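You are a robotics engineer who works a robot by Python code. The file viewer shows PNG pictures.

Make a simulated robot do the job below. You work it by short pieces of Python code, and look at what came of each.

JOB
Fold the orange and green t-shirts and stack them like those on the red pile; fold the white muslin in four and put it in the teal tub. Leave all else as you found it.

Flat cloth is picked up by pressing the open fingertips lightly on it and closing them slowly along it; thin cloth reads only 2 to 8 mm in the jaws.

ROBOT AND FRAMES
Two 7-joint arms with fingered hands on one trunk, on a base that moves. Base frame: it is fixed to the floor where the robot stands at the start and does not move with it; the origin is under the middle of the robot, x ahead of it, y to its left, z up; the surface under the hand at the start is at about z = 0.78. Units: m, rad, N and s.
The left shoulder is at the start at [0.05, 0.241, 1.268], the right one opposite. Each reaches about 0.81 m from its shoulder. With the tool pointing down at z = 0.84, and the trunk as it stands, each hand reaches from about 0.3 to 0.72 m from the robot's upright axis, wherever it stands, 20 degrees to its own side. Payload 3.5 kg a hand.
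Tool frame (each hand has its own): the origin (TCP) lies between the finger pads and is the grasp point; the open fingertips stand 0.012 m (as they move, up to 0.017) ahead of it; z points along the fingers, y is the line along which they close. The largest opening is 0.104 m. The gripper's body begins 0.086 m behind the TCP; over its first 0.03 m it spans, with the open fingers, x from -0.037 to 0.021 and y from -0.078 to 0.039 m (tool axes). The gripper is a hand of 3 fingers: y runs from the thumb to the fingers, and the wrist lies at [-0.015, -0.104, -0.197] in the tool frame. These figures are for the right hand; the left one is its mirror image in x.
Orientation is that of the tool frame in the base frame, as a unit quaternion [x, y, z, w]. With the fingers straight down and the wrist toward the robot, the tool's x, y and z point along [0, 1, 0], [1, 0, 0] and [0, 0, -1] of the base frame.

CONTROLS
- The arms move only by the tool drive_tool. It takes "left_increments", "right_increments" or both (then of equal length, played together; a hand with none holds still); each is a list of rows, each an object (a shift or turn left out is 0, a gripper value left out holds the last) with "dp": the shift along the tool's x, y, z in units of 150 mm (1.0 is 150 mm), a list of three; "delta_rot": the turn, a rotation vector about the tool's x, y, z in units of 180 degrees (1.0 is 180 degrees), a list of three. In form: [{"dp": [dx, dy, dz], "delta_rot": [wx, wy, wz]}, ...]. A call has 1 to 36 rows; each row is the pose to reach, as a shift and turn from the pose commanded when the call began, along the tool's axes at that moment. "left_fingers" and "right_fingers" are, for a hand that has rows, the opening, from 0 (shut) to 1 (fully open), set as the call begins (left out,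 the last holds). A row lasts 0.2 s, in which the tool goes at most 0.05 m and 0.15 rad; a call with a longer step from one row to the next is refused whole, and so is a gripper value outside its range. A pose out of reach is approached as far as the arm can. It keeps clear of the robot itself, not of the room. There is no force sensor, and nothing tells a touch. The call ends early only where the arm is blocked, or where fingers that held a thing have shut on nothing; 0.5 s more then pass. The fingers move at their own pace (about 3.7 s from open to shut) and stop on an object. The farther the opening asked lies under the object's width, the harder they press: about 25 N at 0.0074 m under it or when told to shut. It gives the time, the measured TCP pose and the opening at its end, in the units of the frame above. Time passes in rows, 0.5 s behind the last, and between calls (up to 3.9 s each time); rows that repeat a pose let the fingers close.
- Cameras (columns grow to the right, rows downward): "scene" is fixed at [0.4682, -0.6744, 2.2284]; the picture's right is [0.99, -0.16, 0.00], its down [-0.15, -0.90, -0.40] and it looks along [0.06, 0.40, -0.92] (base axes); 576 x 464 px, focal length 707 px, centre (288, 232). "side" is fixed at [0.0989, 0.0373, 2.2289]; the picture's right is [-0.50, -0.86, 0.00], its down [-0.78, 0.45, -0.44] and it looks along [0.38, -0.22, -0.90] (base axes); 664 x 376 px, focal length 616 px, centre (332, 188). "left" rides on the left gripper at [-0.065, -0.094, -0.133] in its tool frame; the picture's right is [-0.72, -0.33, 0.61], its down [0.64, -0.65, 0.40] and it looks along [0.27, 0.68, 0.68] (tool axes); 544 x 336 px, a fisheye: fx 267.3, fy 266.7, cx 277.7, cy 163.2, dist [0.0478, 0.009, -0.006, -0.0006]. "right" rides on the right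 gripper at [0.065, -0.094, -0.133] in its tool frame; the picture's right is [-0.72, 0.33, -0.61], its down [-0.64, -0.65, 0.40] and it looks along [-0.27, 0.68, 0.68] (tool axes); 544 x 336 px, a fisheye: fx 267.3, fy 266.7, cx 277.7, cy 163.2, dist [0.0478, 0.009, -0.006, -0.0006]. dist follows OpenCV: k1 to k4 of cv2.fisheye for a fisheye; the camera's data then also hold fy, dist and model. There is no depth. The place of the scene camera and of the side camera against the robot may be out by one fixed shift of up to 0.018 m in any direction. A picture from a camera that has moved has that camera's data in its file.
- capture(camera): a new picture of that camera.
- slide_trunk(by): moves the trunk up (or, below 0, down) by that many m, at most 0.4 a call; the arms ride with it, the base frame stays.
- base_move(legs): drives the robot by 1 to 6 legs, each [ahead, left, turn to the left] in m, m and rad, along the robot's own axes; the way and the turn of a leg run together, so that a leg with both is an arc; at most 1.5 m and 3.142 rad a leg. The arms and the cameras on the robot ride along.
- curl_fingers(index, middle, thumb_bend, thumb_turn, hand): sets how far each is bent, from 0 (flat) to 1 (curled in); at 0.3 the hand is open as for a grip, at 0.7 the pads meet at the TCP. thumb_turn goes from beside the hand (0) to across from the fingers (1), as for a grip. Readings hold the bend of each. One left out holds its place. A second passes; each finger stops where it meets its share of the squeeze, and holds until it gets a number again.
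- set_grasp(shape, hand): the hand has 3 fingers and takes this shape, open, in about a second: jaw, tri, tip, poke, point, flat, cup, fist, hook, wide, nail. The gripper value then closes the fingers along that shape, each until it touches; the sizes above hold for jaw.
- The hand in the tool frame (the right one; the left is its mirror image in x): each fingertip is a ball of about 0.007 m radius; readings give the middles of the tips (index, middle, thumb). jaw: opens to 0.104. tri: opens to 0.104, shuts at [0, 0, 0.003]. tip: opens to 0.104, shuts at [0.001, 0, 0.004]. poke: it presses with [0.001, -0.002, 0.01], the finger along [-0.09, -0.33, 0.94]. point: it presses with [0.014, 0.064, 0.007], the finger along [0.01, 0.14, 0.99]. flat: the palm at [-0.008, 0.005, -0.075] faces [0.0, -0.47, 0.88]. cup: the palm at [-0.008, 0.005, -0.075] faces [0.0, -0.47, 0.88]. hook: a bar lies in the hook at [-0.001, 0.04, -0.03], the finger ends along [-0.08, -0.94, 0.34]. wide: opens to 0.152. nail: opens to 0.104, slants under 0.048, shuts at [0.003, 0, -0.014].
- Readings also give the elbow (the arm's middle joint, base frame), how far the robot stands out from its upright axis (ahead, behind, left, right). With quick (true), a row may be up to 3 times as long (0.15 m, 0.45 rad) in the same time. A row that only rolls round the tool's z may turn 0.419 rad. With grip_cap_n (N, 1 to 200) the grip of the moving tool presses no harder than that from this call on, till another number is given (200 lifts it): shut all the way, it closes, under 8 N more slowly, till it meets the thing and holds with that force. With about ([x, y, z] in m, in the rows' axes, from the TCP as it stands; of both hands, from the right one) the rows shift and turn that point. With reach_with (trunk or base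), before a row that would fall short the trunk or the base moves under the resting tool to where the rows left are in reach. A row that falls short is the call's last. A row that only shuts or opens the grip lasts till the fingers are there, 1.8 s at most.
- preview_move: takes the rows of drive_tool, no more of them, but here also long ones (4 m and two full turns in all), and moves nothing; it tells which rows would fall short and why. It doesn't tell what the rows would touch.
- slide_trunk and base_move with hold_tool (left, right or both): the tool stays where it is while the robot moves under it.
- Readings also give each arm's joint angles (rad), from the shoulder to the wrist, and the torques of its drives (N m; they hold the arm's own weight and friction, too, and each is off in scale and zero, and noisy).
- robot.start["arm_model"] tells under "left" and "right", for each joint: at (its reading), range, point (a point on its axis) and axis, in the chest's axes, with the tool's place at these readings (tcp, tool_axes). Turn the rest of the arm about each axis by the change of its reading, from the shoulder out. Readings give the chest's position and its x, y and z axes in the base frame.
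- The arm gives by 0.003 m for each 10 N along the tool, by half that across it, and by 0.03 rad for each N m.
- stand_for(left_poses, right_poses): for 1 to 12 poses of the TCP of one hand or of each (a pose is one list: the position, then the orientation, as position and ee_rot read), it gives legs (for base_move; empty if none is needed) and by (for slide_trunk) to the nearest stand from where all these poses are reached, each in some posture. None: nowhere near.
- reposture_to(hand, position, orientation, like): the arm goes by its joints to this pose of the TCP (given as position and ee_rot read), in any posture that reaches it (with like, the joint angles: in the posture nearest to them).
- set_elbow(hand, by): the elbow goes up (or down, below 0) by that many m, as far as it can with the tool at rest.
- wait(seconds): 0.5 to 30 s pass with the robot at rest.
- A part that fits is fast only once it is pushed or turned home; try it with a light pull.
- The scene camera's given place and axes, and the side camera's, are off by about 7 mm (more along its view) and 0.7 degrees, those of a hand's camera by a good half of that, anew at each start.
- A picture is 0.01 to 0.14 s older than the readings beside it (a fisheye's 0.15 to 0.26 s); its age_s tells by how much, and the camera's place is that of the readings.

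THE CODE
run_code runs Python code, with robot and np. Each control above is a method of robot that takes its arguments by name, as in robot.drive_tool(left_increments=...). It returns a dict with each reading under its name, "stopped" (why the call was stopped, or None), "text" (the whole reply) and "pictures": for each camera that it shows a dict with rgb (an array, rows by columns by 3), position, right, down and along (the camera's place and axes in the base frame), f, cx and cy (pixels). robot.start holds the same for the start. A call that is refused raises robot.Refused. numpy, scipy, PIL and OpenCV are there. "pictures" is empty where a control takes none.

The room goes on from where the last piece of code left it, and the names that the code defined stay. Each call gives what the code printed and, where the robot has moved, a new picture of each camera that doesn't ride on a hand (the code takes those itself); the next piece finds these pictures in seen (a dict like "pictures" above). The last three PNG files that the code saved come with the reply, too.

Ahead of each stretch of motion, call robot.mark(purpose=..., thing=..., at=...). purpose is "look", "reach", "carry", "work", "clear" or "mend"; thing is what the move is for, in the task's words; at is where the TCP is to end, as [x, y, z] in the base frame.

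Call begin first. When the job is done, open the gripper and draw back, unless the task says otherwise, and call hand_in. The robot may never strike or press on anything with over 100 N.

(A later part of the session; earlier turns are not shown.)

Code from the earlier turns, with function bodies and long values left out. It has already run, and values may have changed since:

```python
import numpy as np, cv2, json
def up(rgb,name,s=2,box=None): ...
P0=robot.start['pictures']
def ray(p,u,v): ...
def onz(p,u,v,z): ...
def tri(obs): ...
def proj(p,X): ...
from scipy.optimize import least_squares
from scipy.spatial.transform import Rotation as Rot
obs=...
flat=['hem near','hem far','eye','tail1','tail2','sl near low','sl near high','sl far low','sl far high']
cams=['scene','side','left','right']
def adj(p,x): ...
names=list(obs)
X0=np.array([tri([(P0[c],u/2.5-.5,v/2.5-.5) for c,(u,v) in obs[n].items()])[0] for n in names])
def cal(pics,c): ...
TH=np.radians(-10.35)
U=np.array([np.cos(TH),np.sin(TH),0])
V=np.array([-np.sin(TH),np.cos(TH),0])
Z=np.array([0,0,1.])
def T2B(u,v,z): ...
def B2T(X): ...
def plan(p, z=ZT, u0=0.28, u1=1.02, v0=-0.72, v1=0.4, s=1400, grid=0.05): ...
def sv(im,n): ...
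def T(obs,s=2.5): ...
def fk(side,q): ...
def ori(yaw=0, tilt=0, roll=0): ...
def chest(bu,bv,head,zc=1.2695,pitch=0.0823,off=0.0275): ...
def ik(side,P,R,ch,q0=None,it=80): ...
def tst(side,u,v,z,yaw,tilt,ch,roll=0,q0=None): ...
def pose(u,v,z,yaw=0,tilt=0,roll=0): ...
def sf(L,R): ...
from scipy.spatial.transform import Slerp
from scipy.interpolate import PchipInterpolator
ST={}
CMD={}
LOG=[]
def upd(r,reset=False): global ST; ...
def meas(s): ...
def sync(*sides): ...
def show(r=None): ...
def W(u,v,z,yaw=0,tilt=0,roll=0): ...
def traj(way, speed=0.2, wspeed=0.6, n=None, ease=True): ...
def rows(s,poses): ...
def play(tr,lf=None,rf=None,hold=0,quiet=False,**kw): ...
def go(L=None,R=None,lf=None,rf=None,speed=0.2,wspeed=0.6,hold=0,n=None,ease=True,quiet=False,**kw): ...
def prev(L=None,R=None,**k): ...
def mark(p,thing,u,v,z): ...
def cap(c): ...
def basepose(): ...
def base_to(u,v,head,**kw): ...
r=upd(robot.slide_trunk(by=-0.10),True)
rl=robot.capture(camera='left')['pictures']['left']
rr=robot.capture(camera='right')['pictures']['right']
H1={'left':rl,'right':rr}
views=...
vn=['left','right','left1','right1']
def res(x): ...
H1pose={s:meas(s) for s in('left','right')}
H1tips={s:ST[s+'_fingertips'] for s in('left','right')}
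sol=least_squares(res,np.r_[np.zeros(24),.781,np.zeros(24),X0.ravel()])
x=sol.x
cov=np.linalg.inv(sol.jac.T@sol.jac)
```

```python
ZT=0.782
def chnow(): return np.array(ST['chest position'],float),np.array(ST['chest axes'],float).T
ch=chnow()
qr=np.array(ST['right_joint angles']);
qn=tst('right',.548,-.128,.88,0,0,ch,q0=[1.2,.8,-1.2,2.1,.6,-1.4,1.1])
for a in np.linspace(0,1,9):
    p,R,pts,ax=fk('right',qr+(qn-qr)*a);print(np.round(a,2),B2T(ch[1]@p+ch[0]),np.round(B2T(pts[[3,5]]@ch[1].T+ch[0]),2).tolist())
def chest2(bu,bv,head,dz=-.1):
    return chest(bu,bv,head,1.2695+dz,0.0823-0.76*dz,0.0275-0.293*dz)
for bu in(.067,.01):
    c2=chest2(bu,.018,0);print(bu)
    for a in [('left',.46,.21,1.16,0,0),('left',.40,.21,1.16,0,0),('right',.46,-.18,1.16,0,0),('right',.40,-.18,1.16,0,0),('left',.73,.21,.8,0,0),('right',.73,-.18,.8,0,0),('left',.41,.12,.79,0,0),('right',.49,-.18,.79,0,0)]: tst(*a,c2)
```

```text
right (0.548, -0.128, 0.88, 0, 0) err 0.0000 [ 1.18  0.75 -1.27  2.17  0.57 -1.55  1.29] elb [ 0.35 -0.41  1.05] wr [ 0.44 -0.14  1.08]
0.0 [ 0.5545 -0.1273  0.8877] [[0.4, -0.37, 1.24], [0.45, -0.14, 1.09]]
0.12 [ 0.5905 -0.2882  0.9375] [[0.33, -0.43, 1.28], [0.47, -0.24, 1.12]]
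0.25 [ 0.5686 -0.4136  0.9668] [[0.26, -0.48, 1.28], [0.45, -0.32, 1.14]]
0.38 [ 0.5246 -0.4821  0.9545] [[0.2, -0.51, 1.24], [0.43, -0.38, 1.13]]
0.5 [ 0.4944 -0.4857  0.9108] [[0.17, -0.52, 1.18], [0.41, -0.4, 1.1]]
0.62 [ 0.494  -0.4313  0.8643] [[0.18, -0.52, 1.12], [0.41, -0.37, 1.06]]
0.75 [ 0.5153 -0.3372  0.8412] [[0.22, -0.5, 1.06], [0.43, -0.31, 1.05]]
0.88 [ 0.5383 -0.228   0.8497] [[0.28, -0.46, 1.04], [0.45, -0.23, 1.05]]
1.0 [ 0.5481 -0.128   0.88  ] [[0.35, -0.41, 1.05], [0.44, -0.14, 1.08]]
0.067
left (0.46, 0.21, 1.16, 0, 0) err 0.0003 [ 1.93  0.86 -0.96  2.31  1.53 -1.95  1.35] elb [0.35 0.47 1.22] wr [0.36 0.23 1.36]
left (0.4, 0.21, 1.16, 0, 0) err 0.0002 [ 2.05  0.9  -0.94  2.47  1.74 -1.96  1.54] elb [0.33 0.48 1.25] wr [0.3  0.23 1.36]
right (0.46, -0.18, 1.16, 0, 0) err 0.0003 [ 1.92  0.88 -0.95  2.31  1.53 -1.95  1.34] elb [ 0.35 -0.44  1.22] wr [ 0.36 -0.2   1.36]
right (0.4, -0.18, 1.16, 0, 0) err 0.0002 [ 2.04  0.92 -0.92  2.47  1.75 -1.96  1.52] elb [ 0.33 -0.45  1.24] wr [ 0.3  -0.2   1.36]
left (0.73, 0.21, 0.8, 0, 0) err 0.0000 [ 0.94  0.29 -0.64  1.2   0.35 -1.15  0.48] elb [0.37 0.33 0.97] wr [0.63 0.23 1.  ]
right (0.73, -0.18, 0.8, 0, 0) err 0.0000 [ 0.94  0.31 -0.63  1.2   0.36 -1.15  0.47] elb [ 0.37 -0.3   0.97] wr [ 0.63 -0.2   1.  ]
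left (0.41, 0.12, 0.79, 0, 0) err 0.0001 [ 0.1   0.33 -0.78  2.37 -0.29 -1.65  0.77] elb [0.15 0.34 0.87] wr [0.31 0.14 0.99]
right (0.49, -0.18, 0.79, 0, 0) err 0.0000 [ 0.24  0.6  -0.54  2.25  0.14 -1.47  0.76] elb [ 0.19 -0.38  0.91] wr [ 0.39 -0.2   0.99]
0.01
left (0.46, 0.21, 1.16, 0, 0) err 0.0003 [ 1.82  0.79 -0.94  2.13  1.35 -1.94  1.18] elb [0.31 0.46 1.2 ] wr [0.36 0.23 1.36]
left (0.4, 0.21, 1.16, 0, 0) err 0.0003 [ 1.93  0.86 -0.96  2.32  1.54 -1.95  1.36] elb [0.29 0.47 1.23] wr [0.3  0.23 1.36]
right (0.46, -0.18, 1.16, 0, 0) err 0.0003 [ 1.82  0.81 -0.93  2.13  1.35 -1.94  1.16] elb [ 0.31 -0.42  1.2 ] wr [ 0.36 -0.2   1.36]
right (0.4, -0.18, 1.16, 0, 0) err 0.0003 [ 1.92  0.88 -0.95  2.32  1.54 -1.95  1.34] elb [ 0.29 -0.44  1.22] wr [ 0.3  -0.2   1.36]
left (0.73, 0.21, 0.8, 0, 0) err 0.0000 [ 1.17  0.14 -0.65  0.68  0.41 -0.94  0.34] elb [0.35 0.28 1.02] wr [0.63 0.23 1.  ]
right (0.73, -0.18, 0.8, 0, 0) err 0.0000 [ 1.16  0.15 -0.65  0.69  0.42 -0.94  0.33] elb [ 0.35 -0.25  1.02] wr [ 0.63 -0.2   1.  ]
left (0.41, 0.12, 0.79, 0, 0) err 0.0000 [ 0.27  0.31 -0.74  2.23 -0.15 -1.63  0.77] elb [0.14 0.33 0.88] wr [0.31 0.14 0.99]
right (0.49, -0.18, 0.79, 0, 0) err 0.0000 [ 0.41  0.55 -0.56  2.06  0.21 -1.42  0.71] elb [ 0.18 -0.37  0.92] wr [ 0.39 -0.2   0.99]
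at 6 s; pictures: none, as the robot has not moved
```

```python
mark('reach','orange t-shirt',.548,-.128,.93)
qn=tst('right',.548,-.128,.93,0,0,ch,q0=[1.3,.9,-1.3,2.1,.7,-1.4,1.2])
ps=pose(.548,-.128,.93)
r=upd(robot.reposture_to(hand='right',position=ps[:3],orientation=ps[3:],like=[float(a) for a in qn]));sync('right');show()
prev([W(.548,.26,.79),W(.53,.24,.95),W(.46,.21,1.16),W(.72,.21,.81)],[W(.548,-.128,.79),W(.53,-.148,.95),W(.46,-.178,1.16),W(.72,-.178,.81)])
prev([W(.548,.26,.79),W(.53,.24,.95),W(.41,.21,1.16),W(.72,.21,.81)],[W(.548,-.128,.79),W(.53,-.148,.95),W(.41,-.178,1.16),W(.72,-.178,.81)])
```

```text
right (0.548, -0.128, 0.93, 0, 0) err 0.0000 [ 1.4   0.77 -1.34  2.21  0.74 -1.58  1.35] elb [ 0.37 -0.41  1.1 ] wr [ 0.44 -0.14  1.13]
t 10.5 stopped None
  left T [0.5562 0.2559 0.8893] d [ 0.2  0.9 -0.7] drot [ 0.002  0.007 -0.001] open 0.0497 elb [0.3  0.51 1.08] q [ 1.18  1.03 -1.22  2.19  0.69 -1.34  1.15]
  right T [ 0.5485 -0.1277  0.9301] d [0. 0. 0.] drot [0. 0. 0.] open 0.0497 elb [ 0.37 -0.41  1.09] q [ 1.36  0.76 -1.3   2.21  0.73 -1.6   1.33]
43 rows: every row is in reach
left fingertips at the last pose, as now bent (base frame): [[0.776, 0.067, 0.804], [0.779, 0.084, 0.804], [0.713, 0.085, 0.806]]
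right fingertips at the last pose, as now bent (base frame): [[0.708, -0.305, 0.806], [0.705, -0.321, 0.806], [0.643, -0.299, 0.807]]
46 rows: every row is in reach
left fingertips at the last pose, as now bent (base frame): [[0.776, 0.067, 0.804], [0.779, 0.084, 0.804], [0.713, 0.085, 0.806]]
right fingertips at the last pose, as now bent (base frame): [[0.708, -0.305, 0.806], [0.705, -0.321, 0.806], [0.643, -0.299, 0.807]]
at 11 s; pictures: scene, side
```

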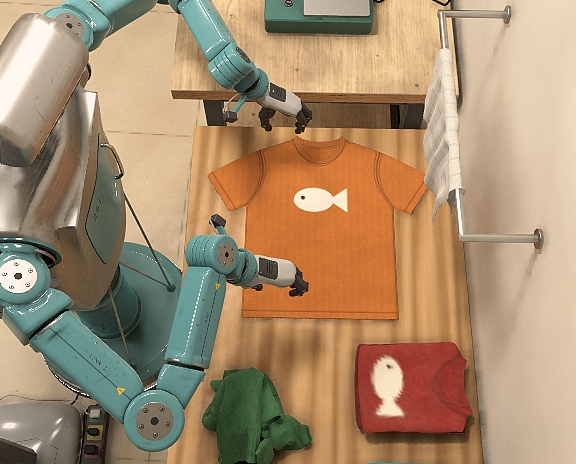

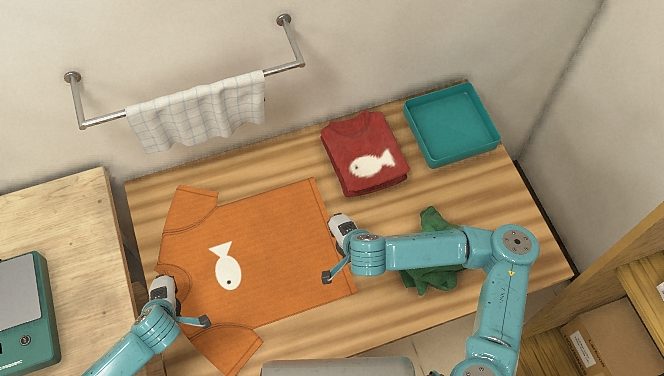

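```python
mark('reach','orange t-shirt',.548,.254,.795)
def tq(s): return np.array(ST[s+'_joint torques'])
go([W(.548,.254,.815),W(.548,.254,.797)],[W(.548,-.128,.815),W(.548,-.128,.797)],lf=.42,rf=.42,speed=[.18,.05])
print(ST['left_fingertips'],ST['right_fingertips'],tq('left'),tq('right'))
def hands(s=2.5):
    global HL,HR
    HL=cap('left');HR=cap('right');up(HL['rgb'],'a.png',s);up(HR['rgb'],'b.png',s)
hands()
```

```text
t 12.2 stopped None
  left T [0.5478 0.2554 0.7964] d [-0.2  1.4 -0.6] drot [ 0.002  0.007 -0.001] open 0.0432 elb [0.29 0.5  1.04] q [ 0.99  0.99 -1.3   2.07  0.44 -1.18  1.22]
  right T [ 0.5481 -0.1282  0.7968] d [ 0.1 -0.2 -0.2] drot [0.002 0.001 0.001] open 0.0439 elb [ 0.34 -0.4   1.03] q [ 1.11  0.74 -1.46  2.04  0.4  -1.35  1.39]
[[-0.0065, 0.0288, 0.0038], [0.0109, 0.0291, 0.0038], [-0.0007, -0.0302, 0.0032]] [[0.0064, 0.0279, 0.0042], [-0.0118, 0.0293, 0.004], [0.0007, -0.0304, 0.003]] [ 9.96  5.5   5.56  3.28 -0.27  0.26 -0.04] [10.93  1.98  4.81  2.25 -0.65  0.16 -0.05]
at 12 s; pictures: scene, side, a.png, b.png
```

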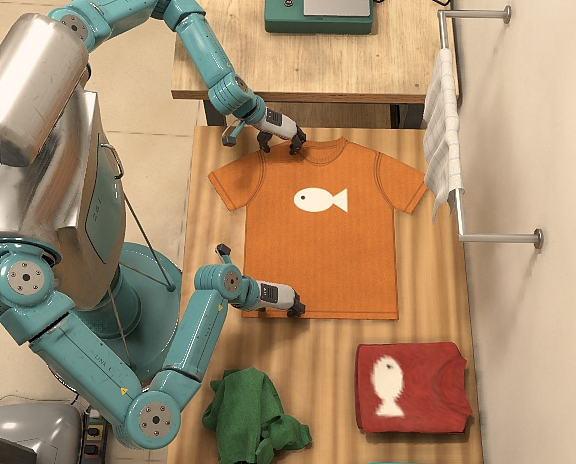

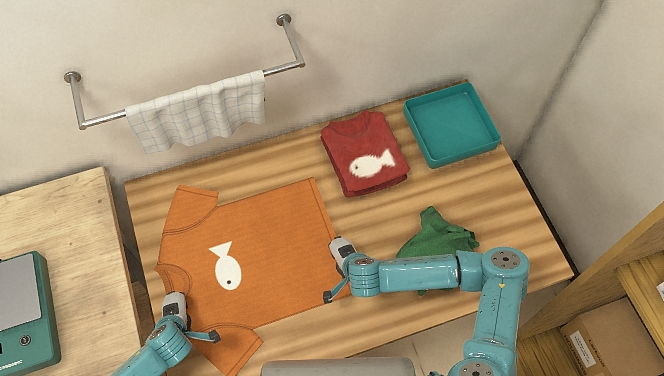

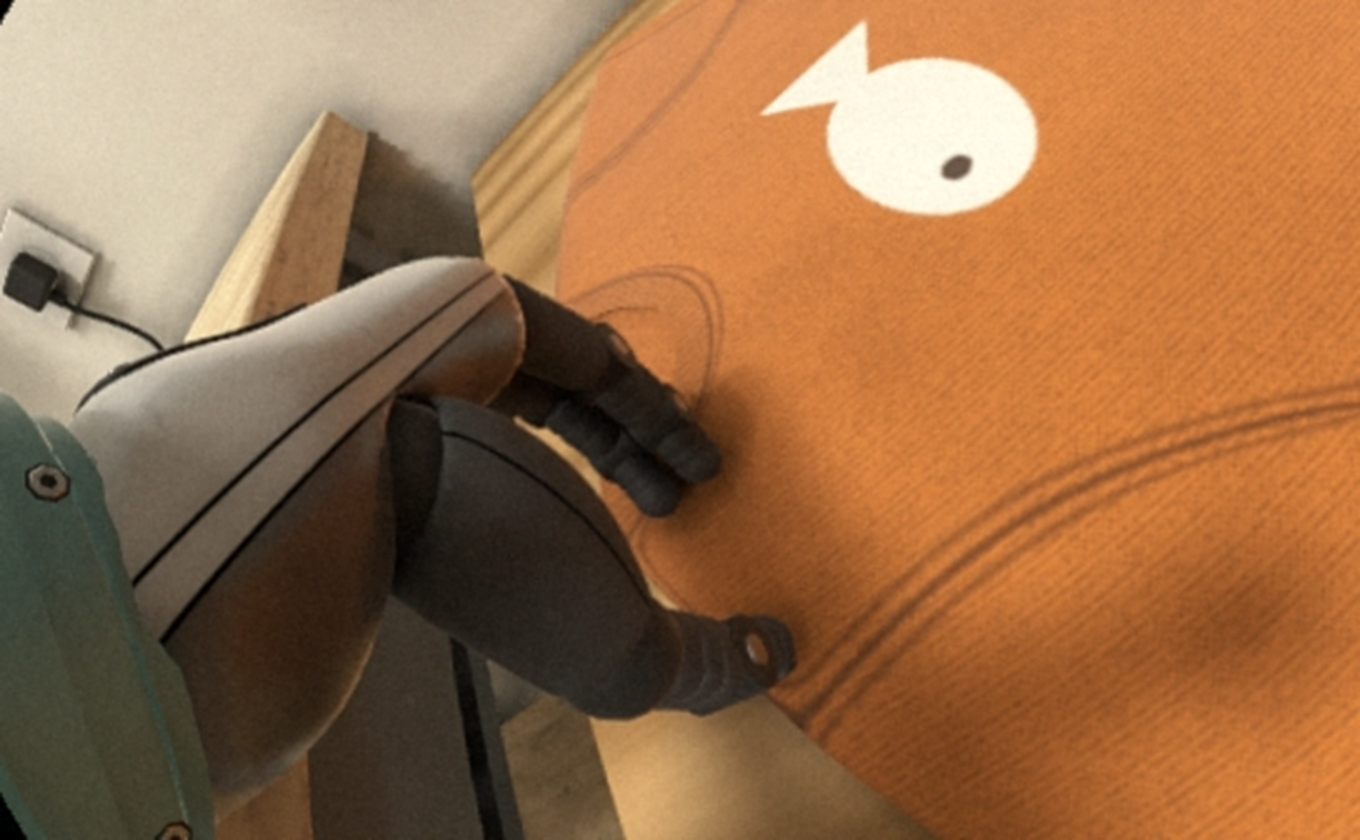

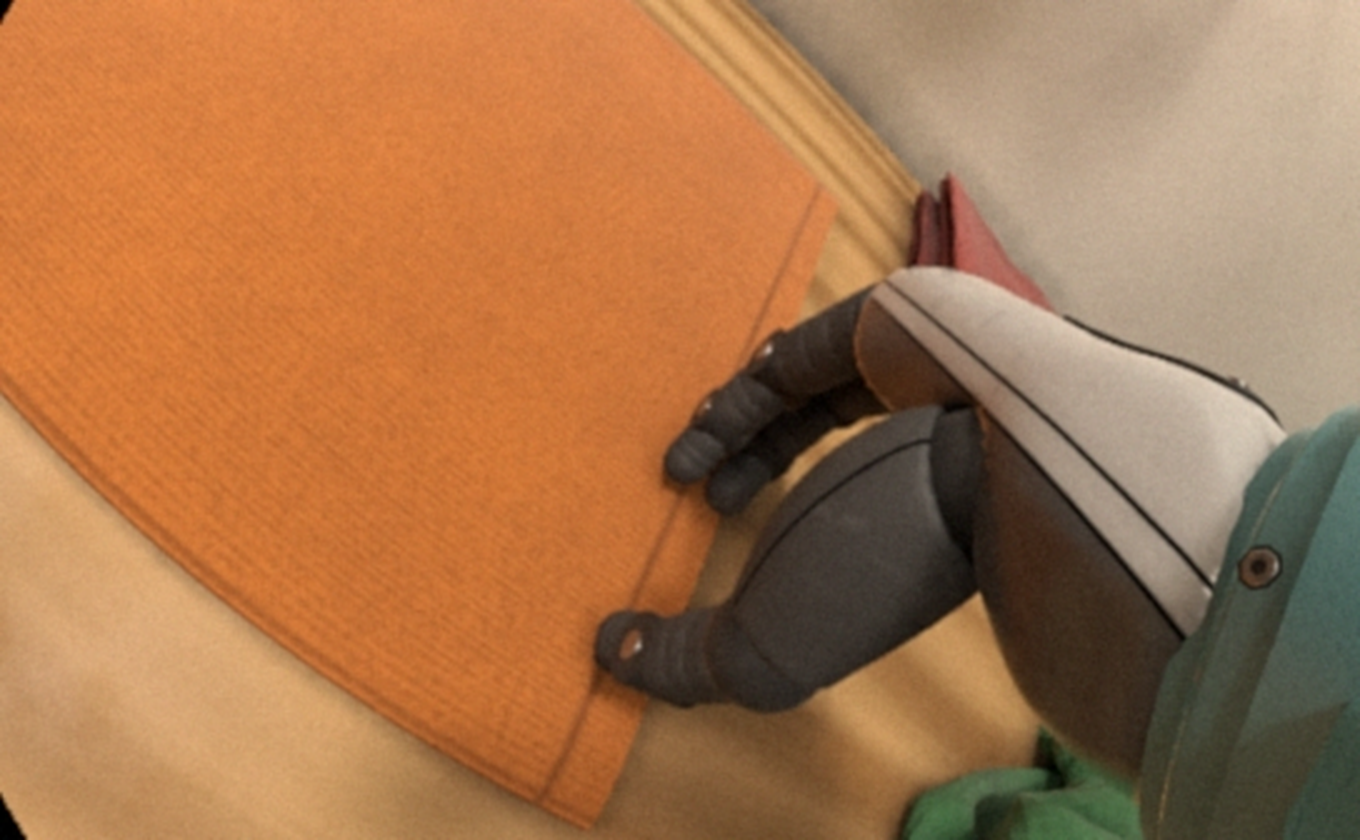

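```python
t0={s:tq(s) for s in('left','right')}
def force(s,t0):
    ch=chnow();p,R,pts,ax=fk(s,ST[s+'_joint angles']);J=np.cross(ax,p-pts)@ch[1].T
    return np.round(B2T(-np.linalg.lstsq(J,tq(s)-t0,rcond=None)[0]),1),np.round(B2T(np.linalg.lstsq(J,tq(s)-t0,rcond=None)[0]),1)
go([W(.548,.254,.791)],[W(.548,-.128,.791)],n=2)
print(ST['left_fingertips'],ST['right_fingertips'],tq('left'),tq('right'))
for s in t0: print(s,force(s,t0[s])[0])
hands()
```

```text
t 13.0 stopped None
  left T [0.5484 0.2553 0.7931] d [0.4 1.3 2.1] drot [-0.001  0.007 -0.001] open 0.0432 elb [0.29 0.5  1.04] q [ 0.98  0.98 -1.3   2.06  0.43 -1.17  1.23]
  right T [ 0.5481 -0.1282  0.7935] d [ 0.1 -0.2  2.5] drot [-0.004  0.002  0.001] open 0.0443 elb [ 0.34 -0.4   1.03] q [ 1.1   0.74 -1.46  2.03  0.38 -1.34  1.39]
[[-0.0058, 0.0278, 0.0034], [0.0109, 0.0291, 0.0038], [-0.0007, -0.0302, 0.0032]] [[0.0064, 0.0279, 0.0042], [-0.0107, 0.0288, 0.0032], [0.0007, -0.0304, 0.003]] [ 7.76  4.66  4.21  2.12  0.25  0.05 -0.06] [ 9.49  1.46  3.61  1.4  -0.1   0.21 -0.1 ]
left [-2.4  1.3  7.2]
right [-1.6 -1.5  5.3]
at 13 s; pictures: scene, side, a.png, b.png
```

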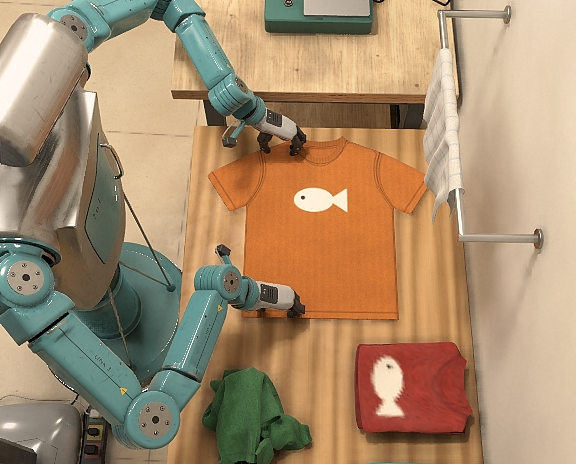

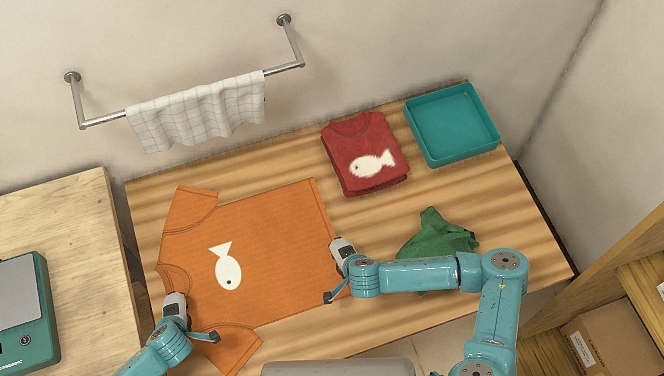

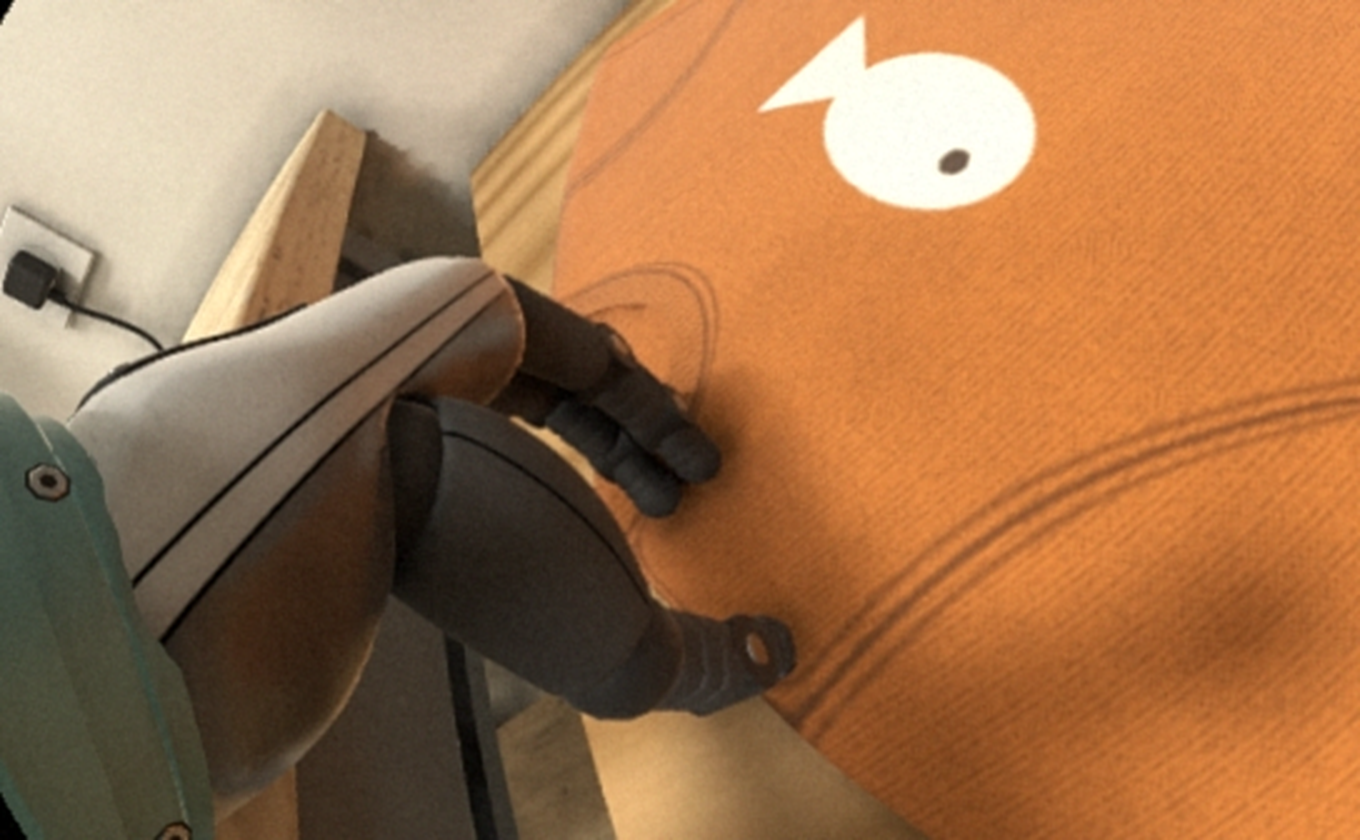

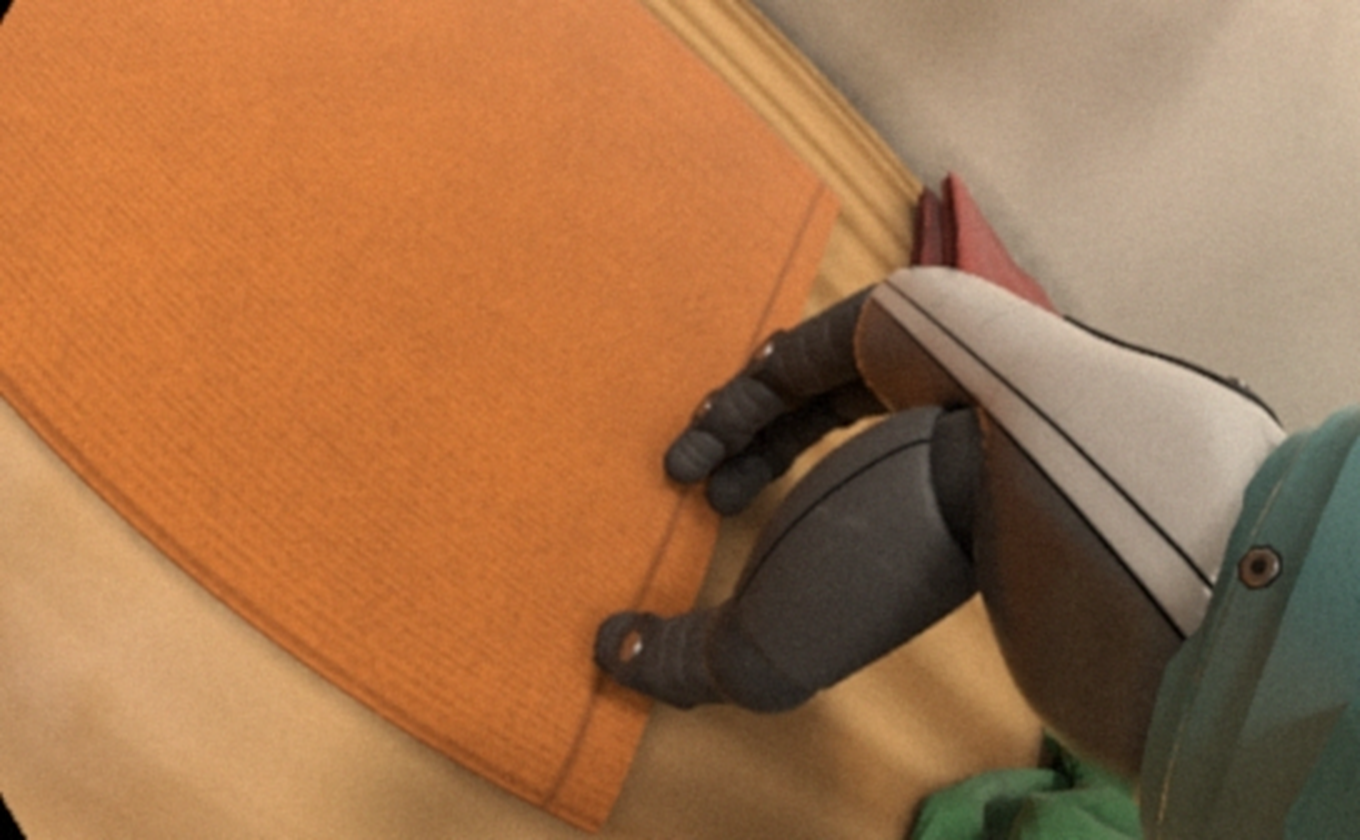

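```python
def grip(lf=None,rf=None,n=1,**kw):
    tr={}
    if lf is not None: tr['left']=[CMD['left']]*n
    if rf is not None: tr['right']=[CMD['right']]*n
    return play(tr,lf,rf,**kw)
grip(0,0)
print(ST['left_fingertips'],ST['right_fingertips'],tq('left'),tq('right'))
hands()
```

```text
t 15.9 stopped None
  left T [0.5486 0.2545 0.7939] d [0.6 0.5 2.9] drot [ 0.     0.003 -0.001] open 0.0 elb [0.29 0.5  1.04] q [ 0.98  0.98 -1.3   2.06  0.43 -1.16  1.23]
  right T [ 0.5481 -0.1277  0.794 ] d [0.1 0.3 3. ] drot [-0.003  0.003  0.001] open 0.0 elb [ 0.34 -0.4   1.03] q [ 1.11  0.74 -1.46  2.03  0.39 -1.34  1.39]
[[-0.0062, 0.0053, 0.0051], [0.0121, 0.0041, 0.0045], [0.0001, -0.0102, 0.0039]] [[0.0069, 0.0033, 0.0041], [-0.0104, 0.0025, 0.0028], [0.0013, -0.0108, 0.0033]] [ 7.42  5.75  3.7   1.66  0.3  -0.15 -0.12] [ 8.89  2.05  3.25  0.99 -0.11  0.15 -0.1 ]
at 16 s; pictures: scene, side, a.png, b.png
```

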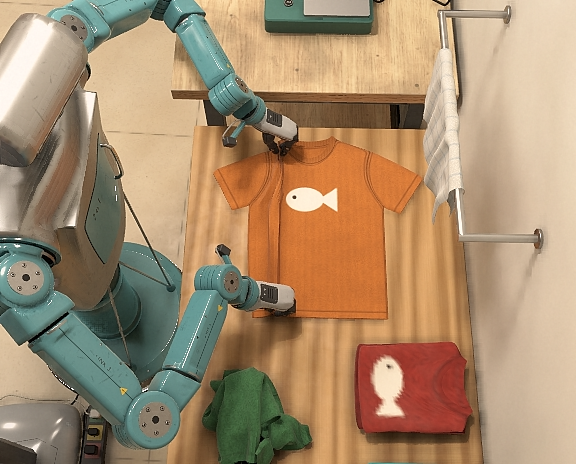

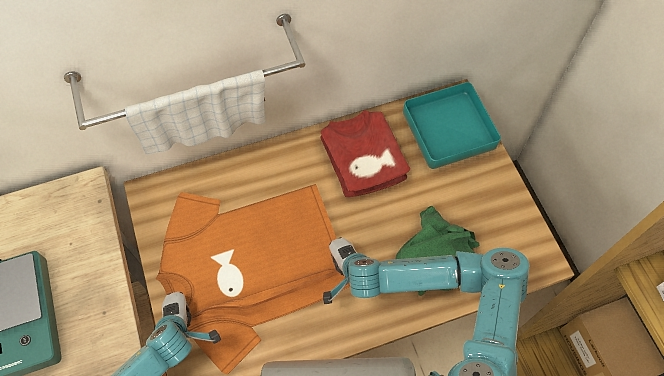

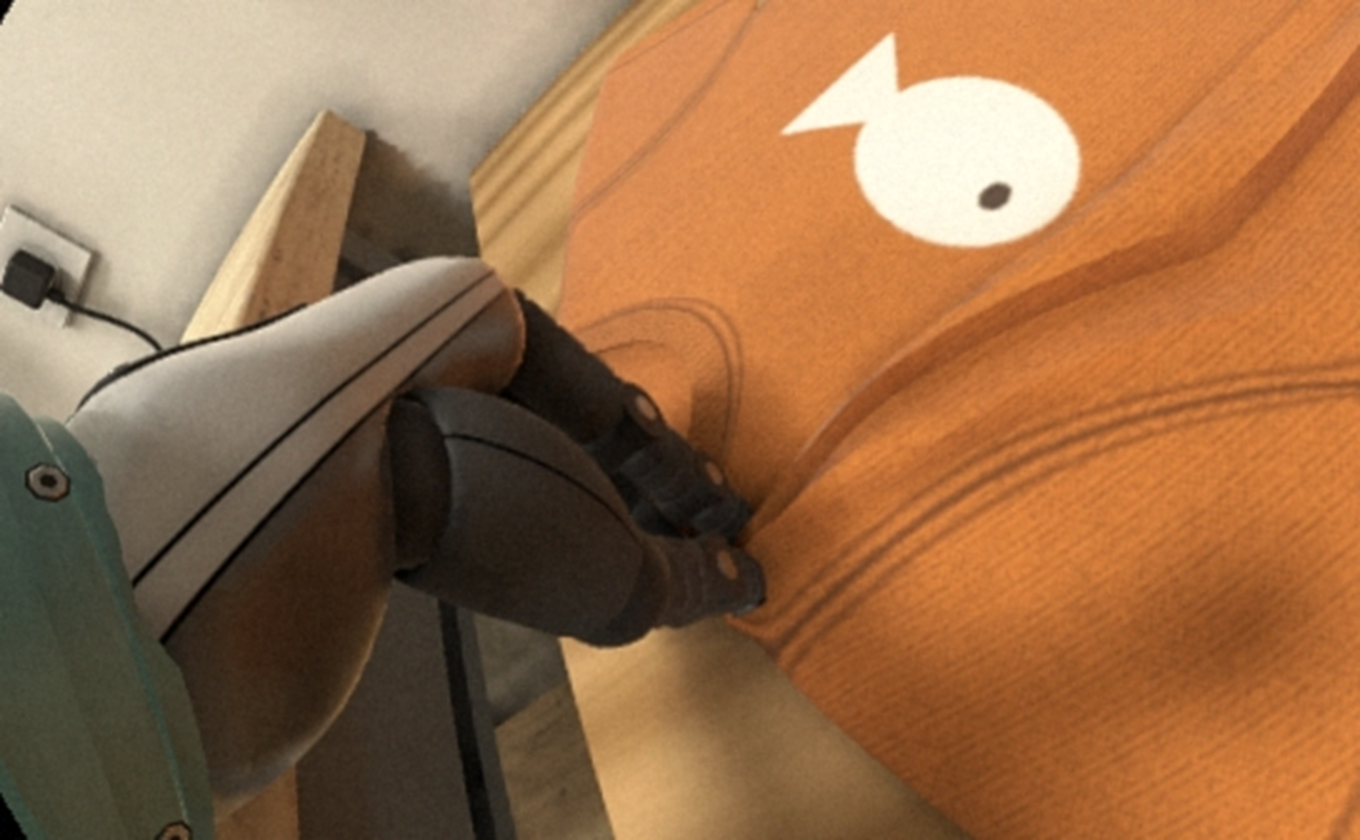

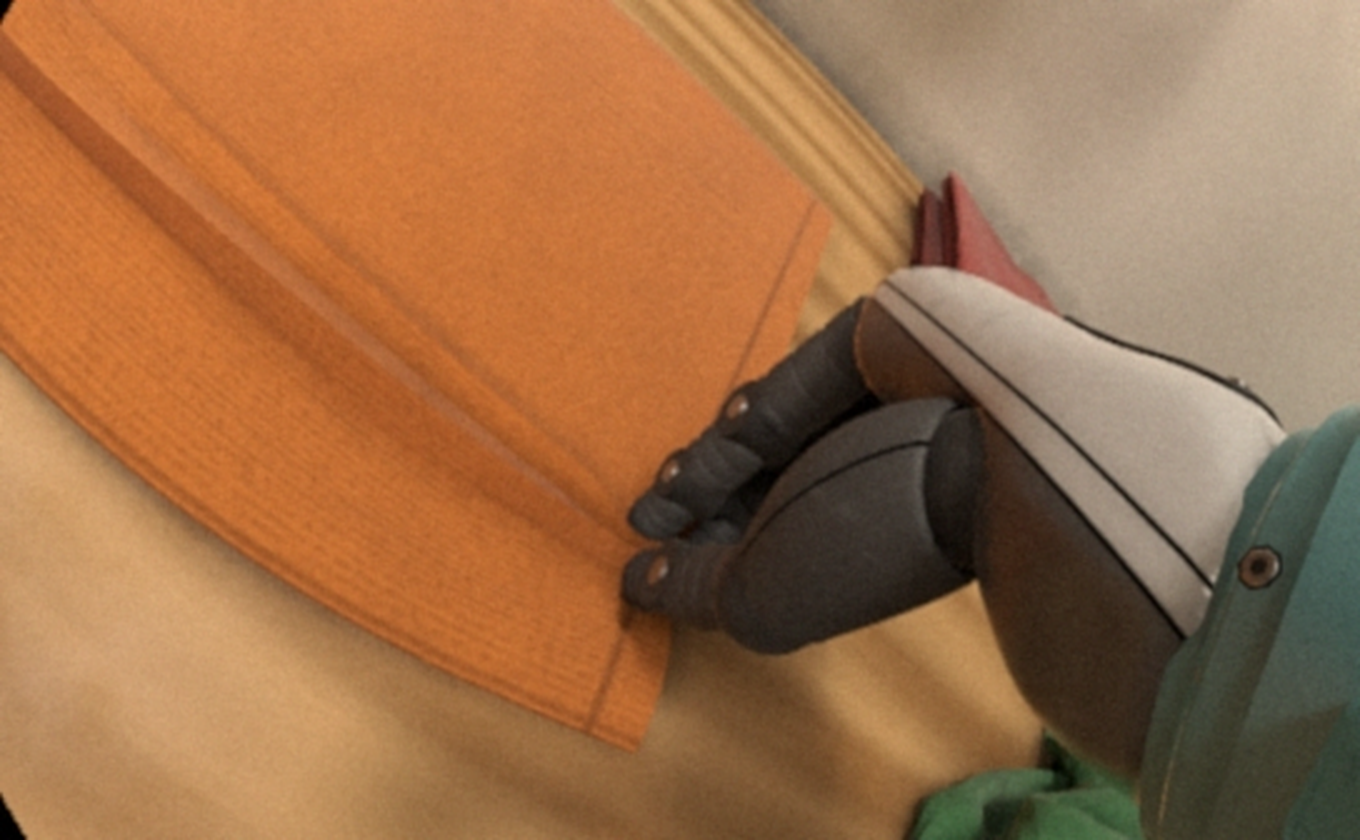

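```python
mark('work','orange t-shirt',.41,.21,1.16)
go([W(.548,.254,.82),W(.545,.25,.90)],[W(.548,-.128,.82),W(.545,-.134,.90)],speed=[.06,.12])
hands()
```

```text
t 17.8 stopped None
  left T [0.5451 0.2515 0.8995] d [ 0.1  1.5 -0.5] drot [ 0.003  0.005 -0.002] open 0.0 elb [0.3  0.51 1.08] q [ 1.18  1.04 -1.2   2.24  0.7  -1.38  1.17]
  right T [ 0.544  -0.1345  0.9   ] d [-1.  -0.5  0. ] drot [ 0.002  0.001 -0.001] open 0.0 elb [ 0.36 -0.42  1.07] q [ 1.29  0.79 -1.34  2.21  0.65 -1.54  1.34]
at 18 s; pictures: scene, side, a.png, b.png
```

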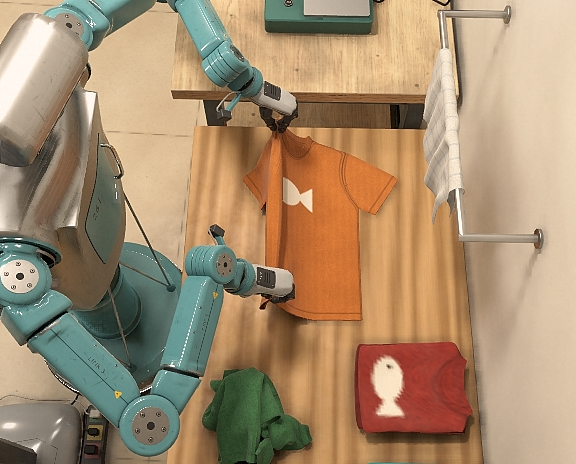

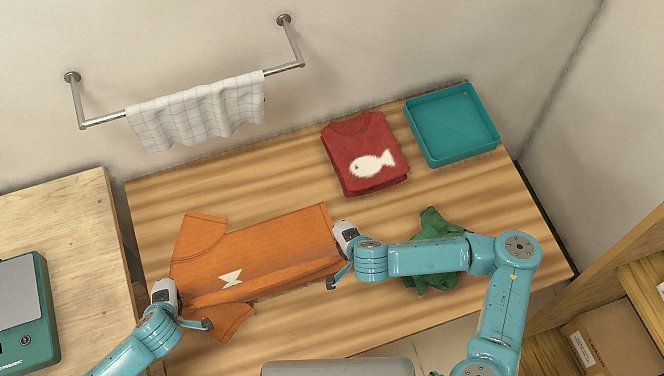

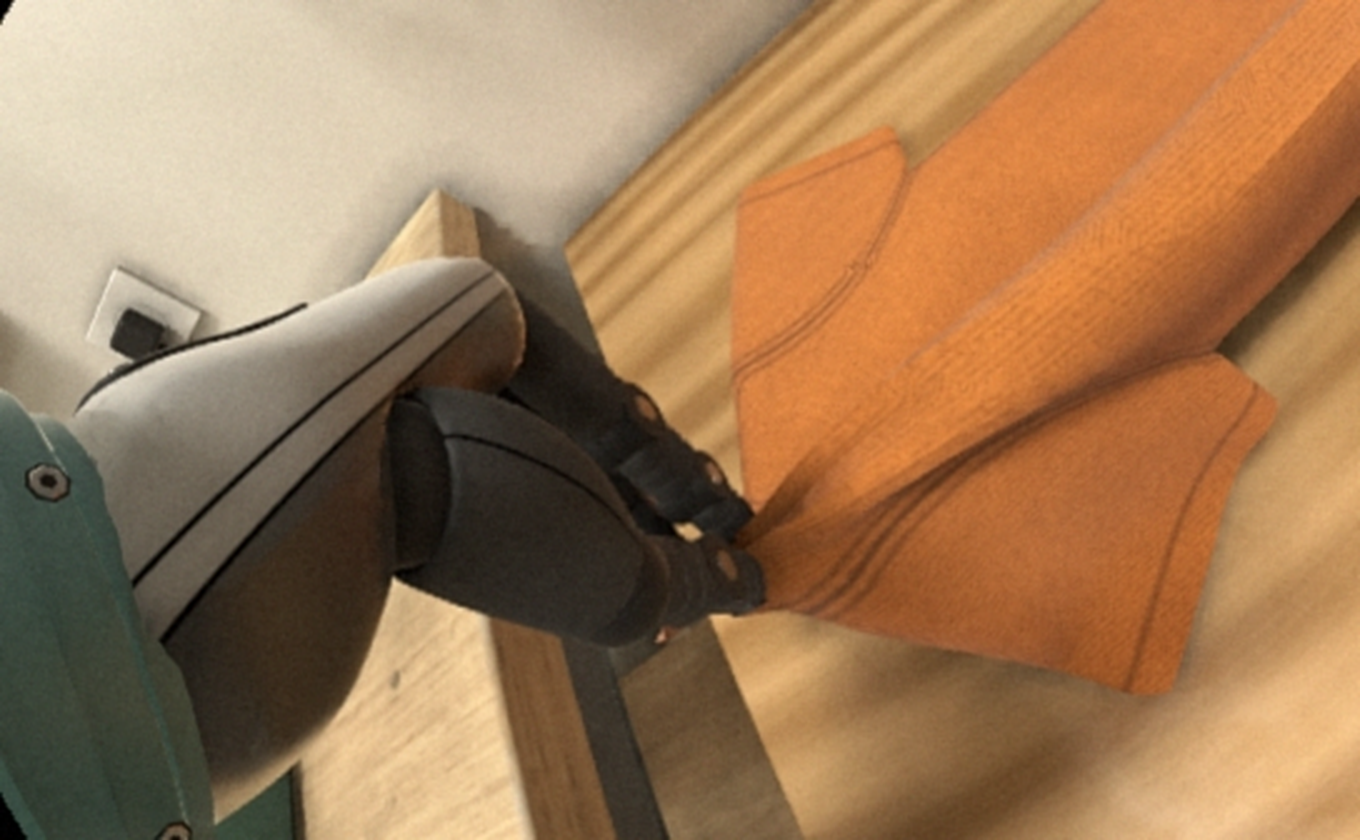

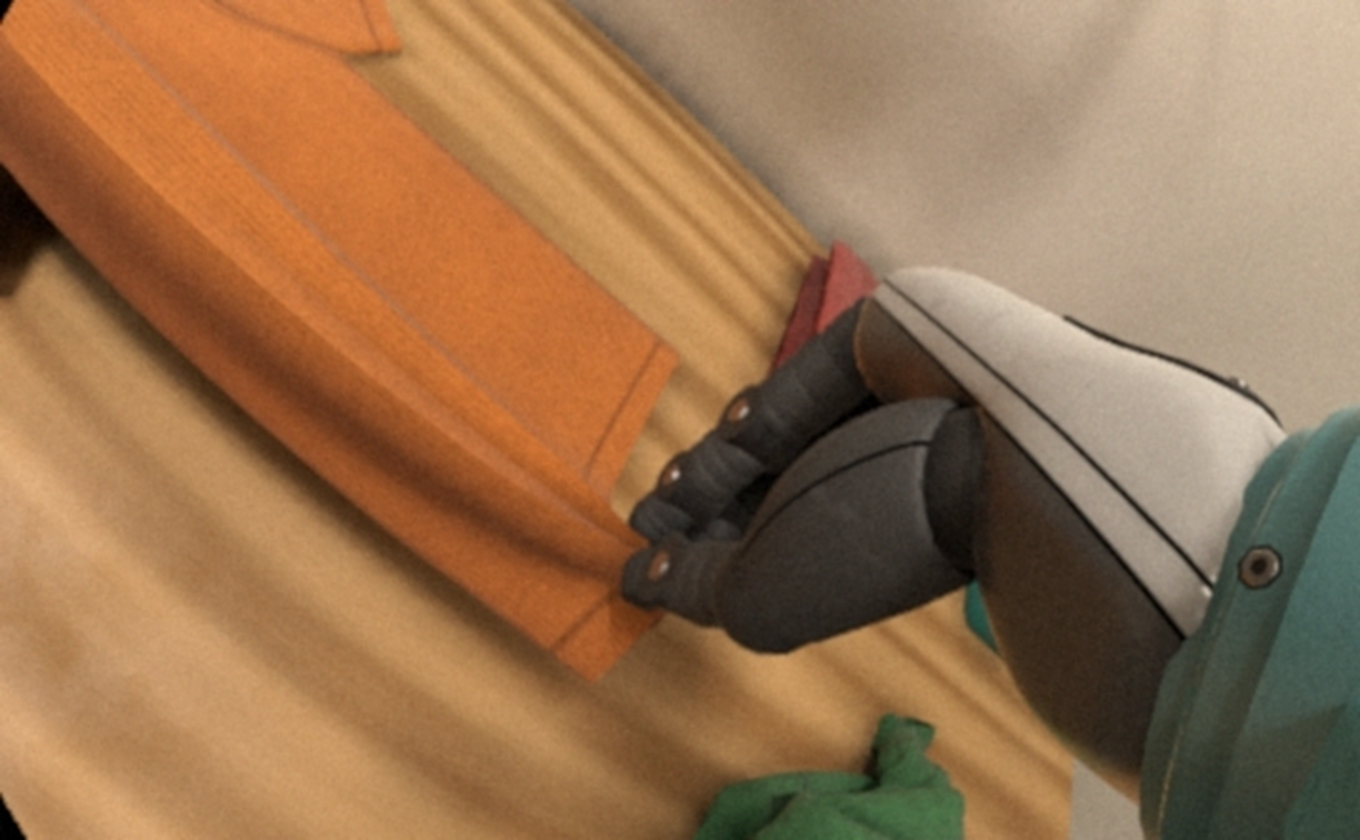

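```python
go([W(.51,.235,1.03),W(.41,.22,1.145)],[W(.51,-.149,1.03),W(.41,-.164,1.145)],speed=.16)
hands()
s_=cap('scene');up(s_['rgb'],'c.png',3,(100,0,420,400))
```

```text
t 20.8 stopped None
  left T [0.4114 0.22   1.1439] d [ 1.4 -0.  -1.1] drot [ 0.002  0.004 -0.001] open 0.0 elb [0.31 0.5  1.25] q [ 2.14  1.   -1.12  2.49  1.7  -1.83  1.48]
  right T [ 0.4096 -0.1642  1.145 ] d [-0.4 -0.2  0. ] drot [ 0.003 -0.003  0.001] open 0.0 elb [ 0.31 -0.45  1.27] q [ 2.23  0.94 -1.21  2.48  1.71 -1.79  1.54]
at 22 s; pictures: scene, side, a.png, b.png, c.png
```

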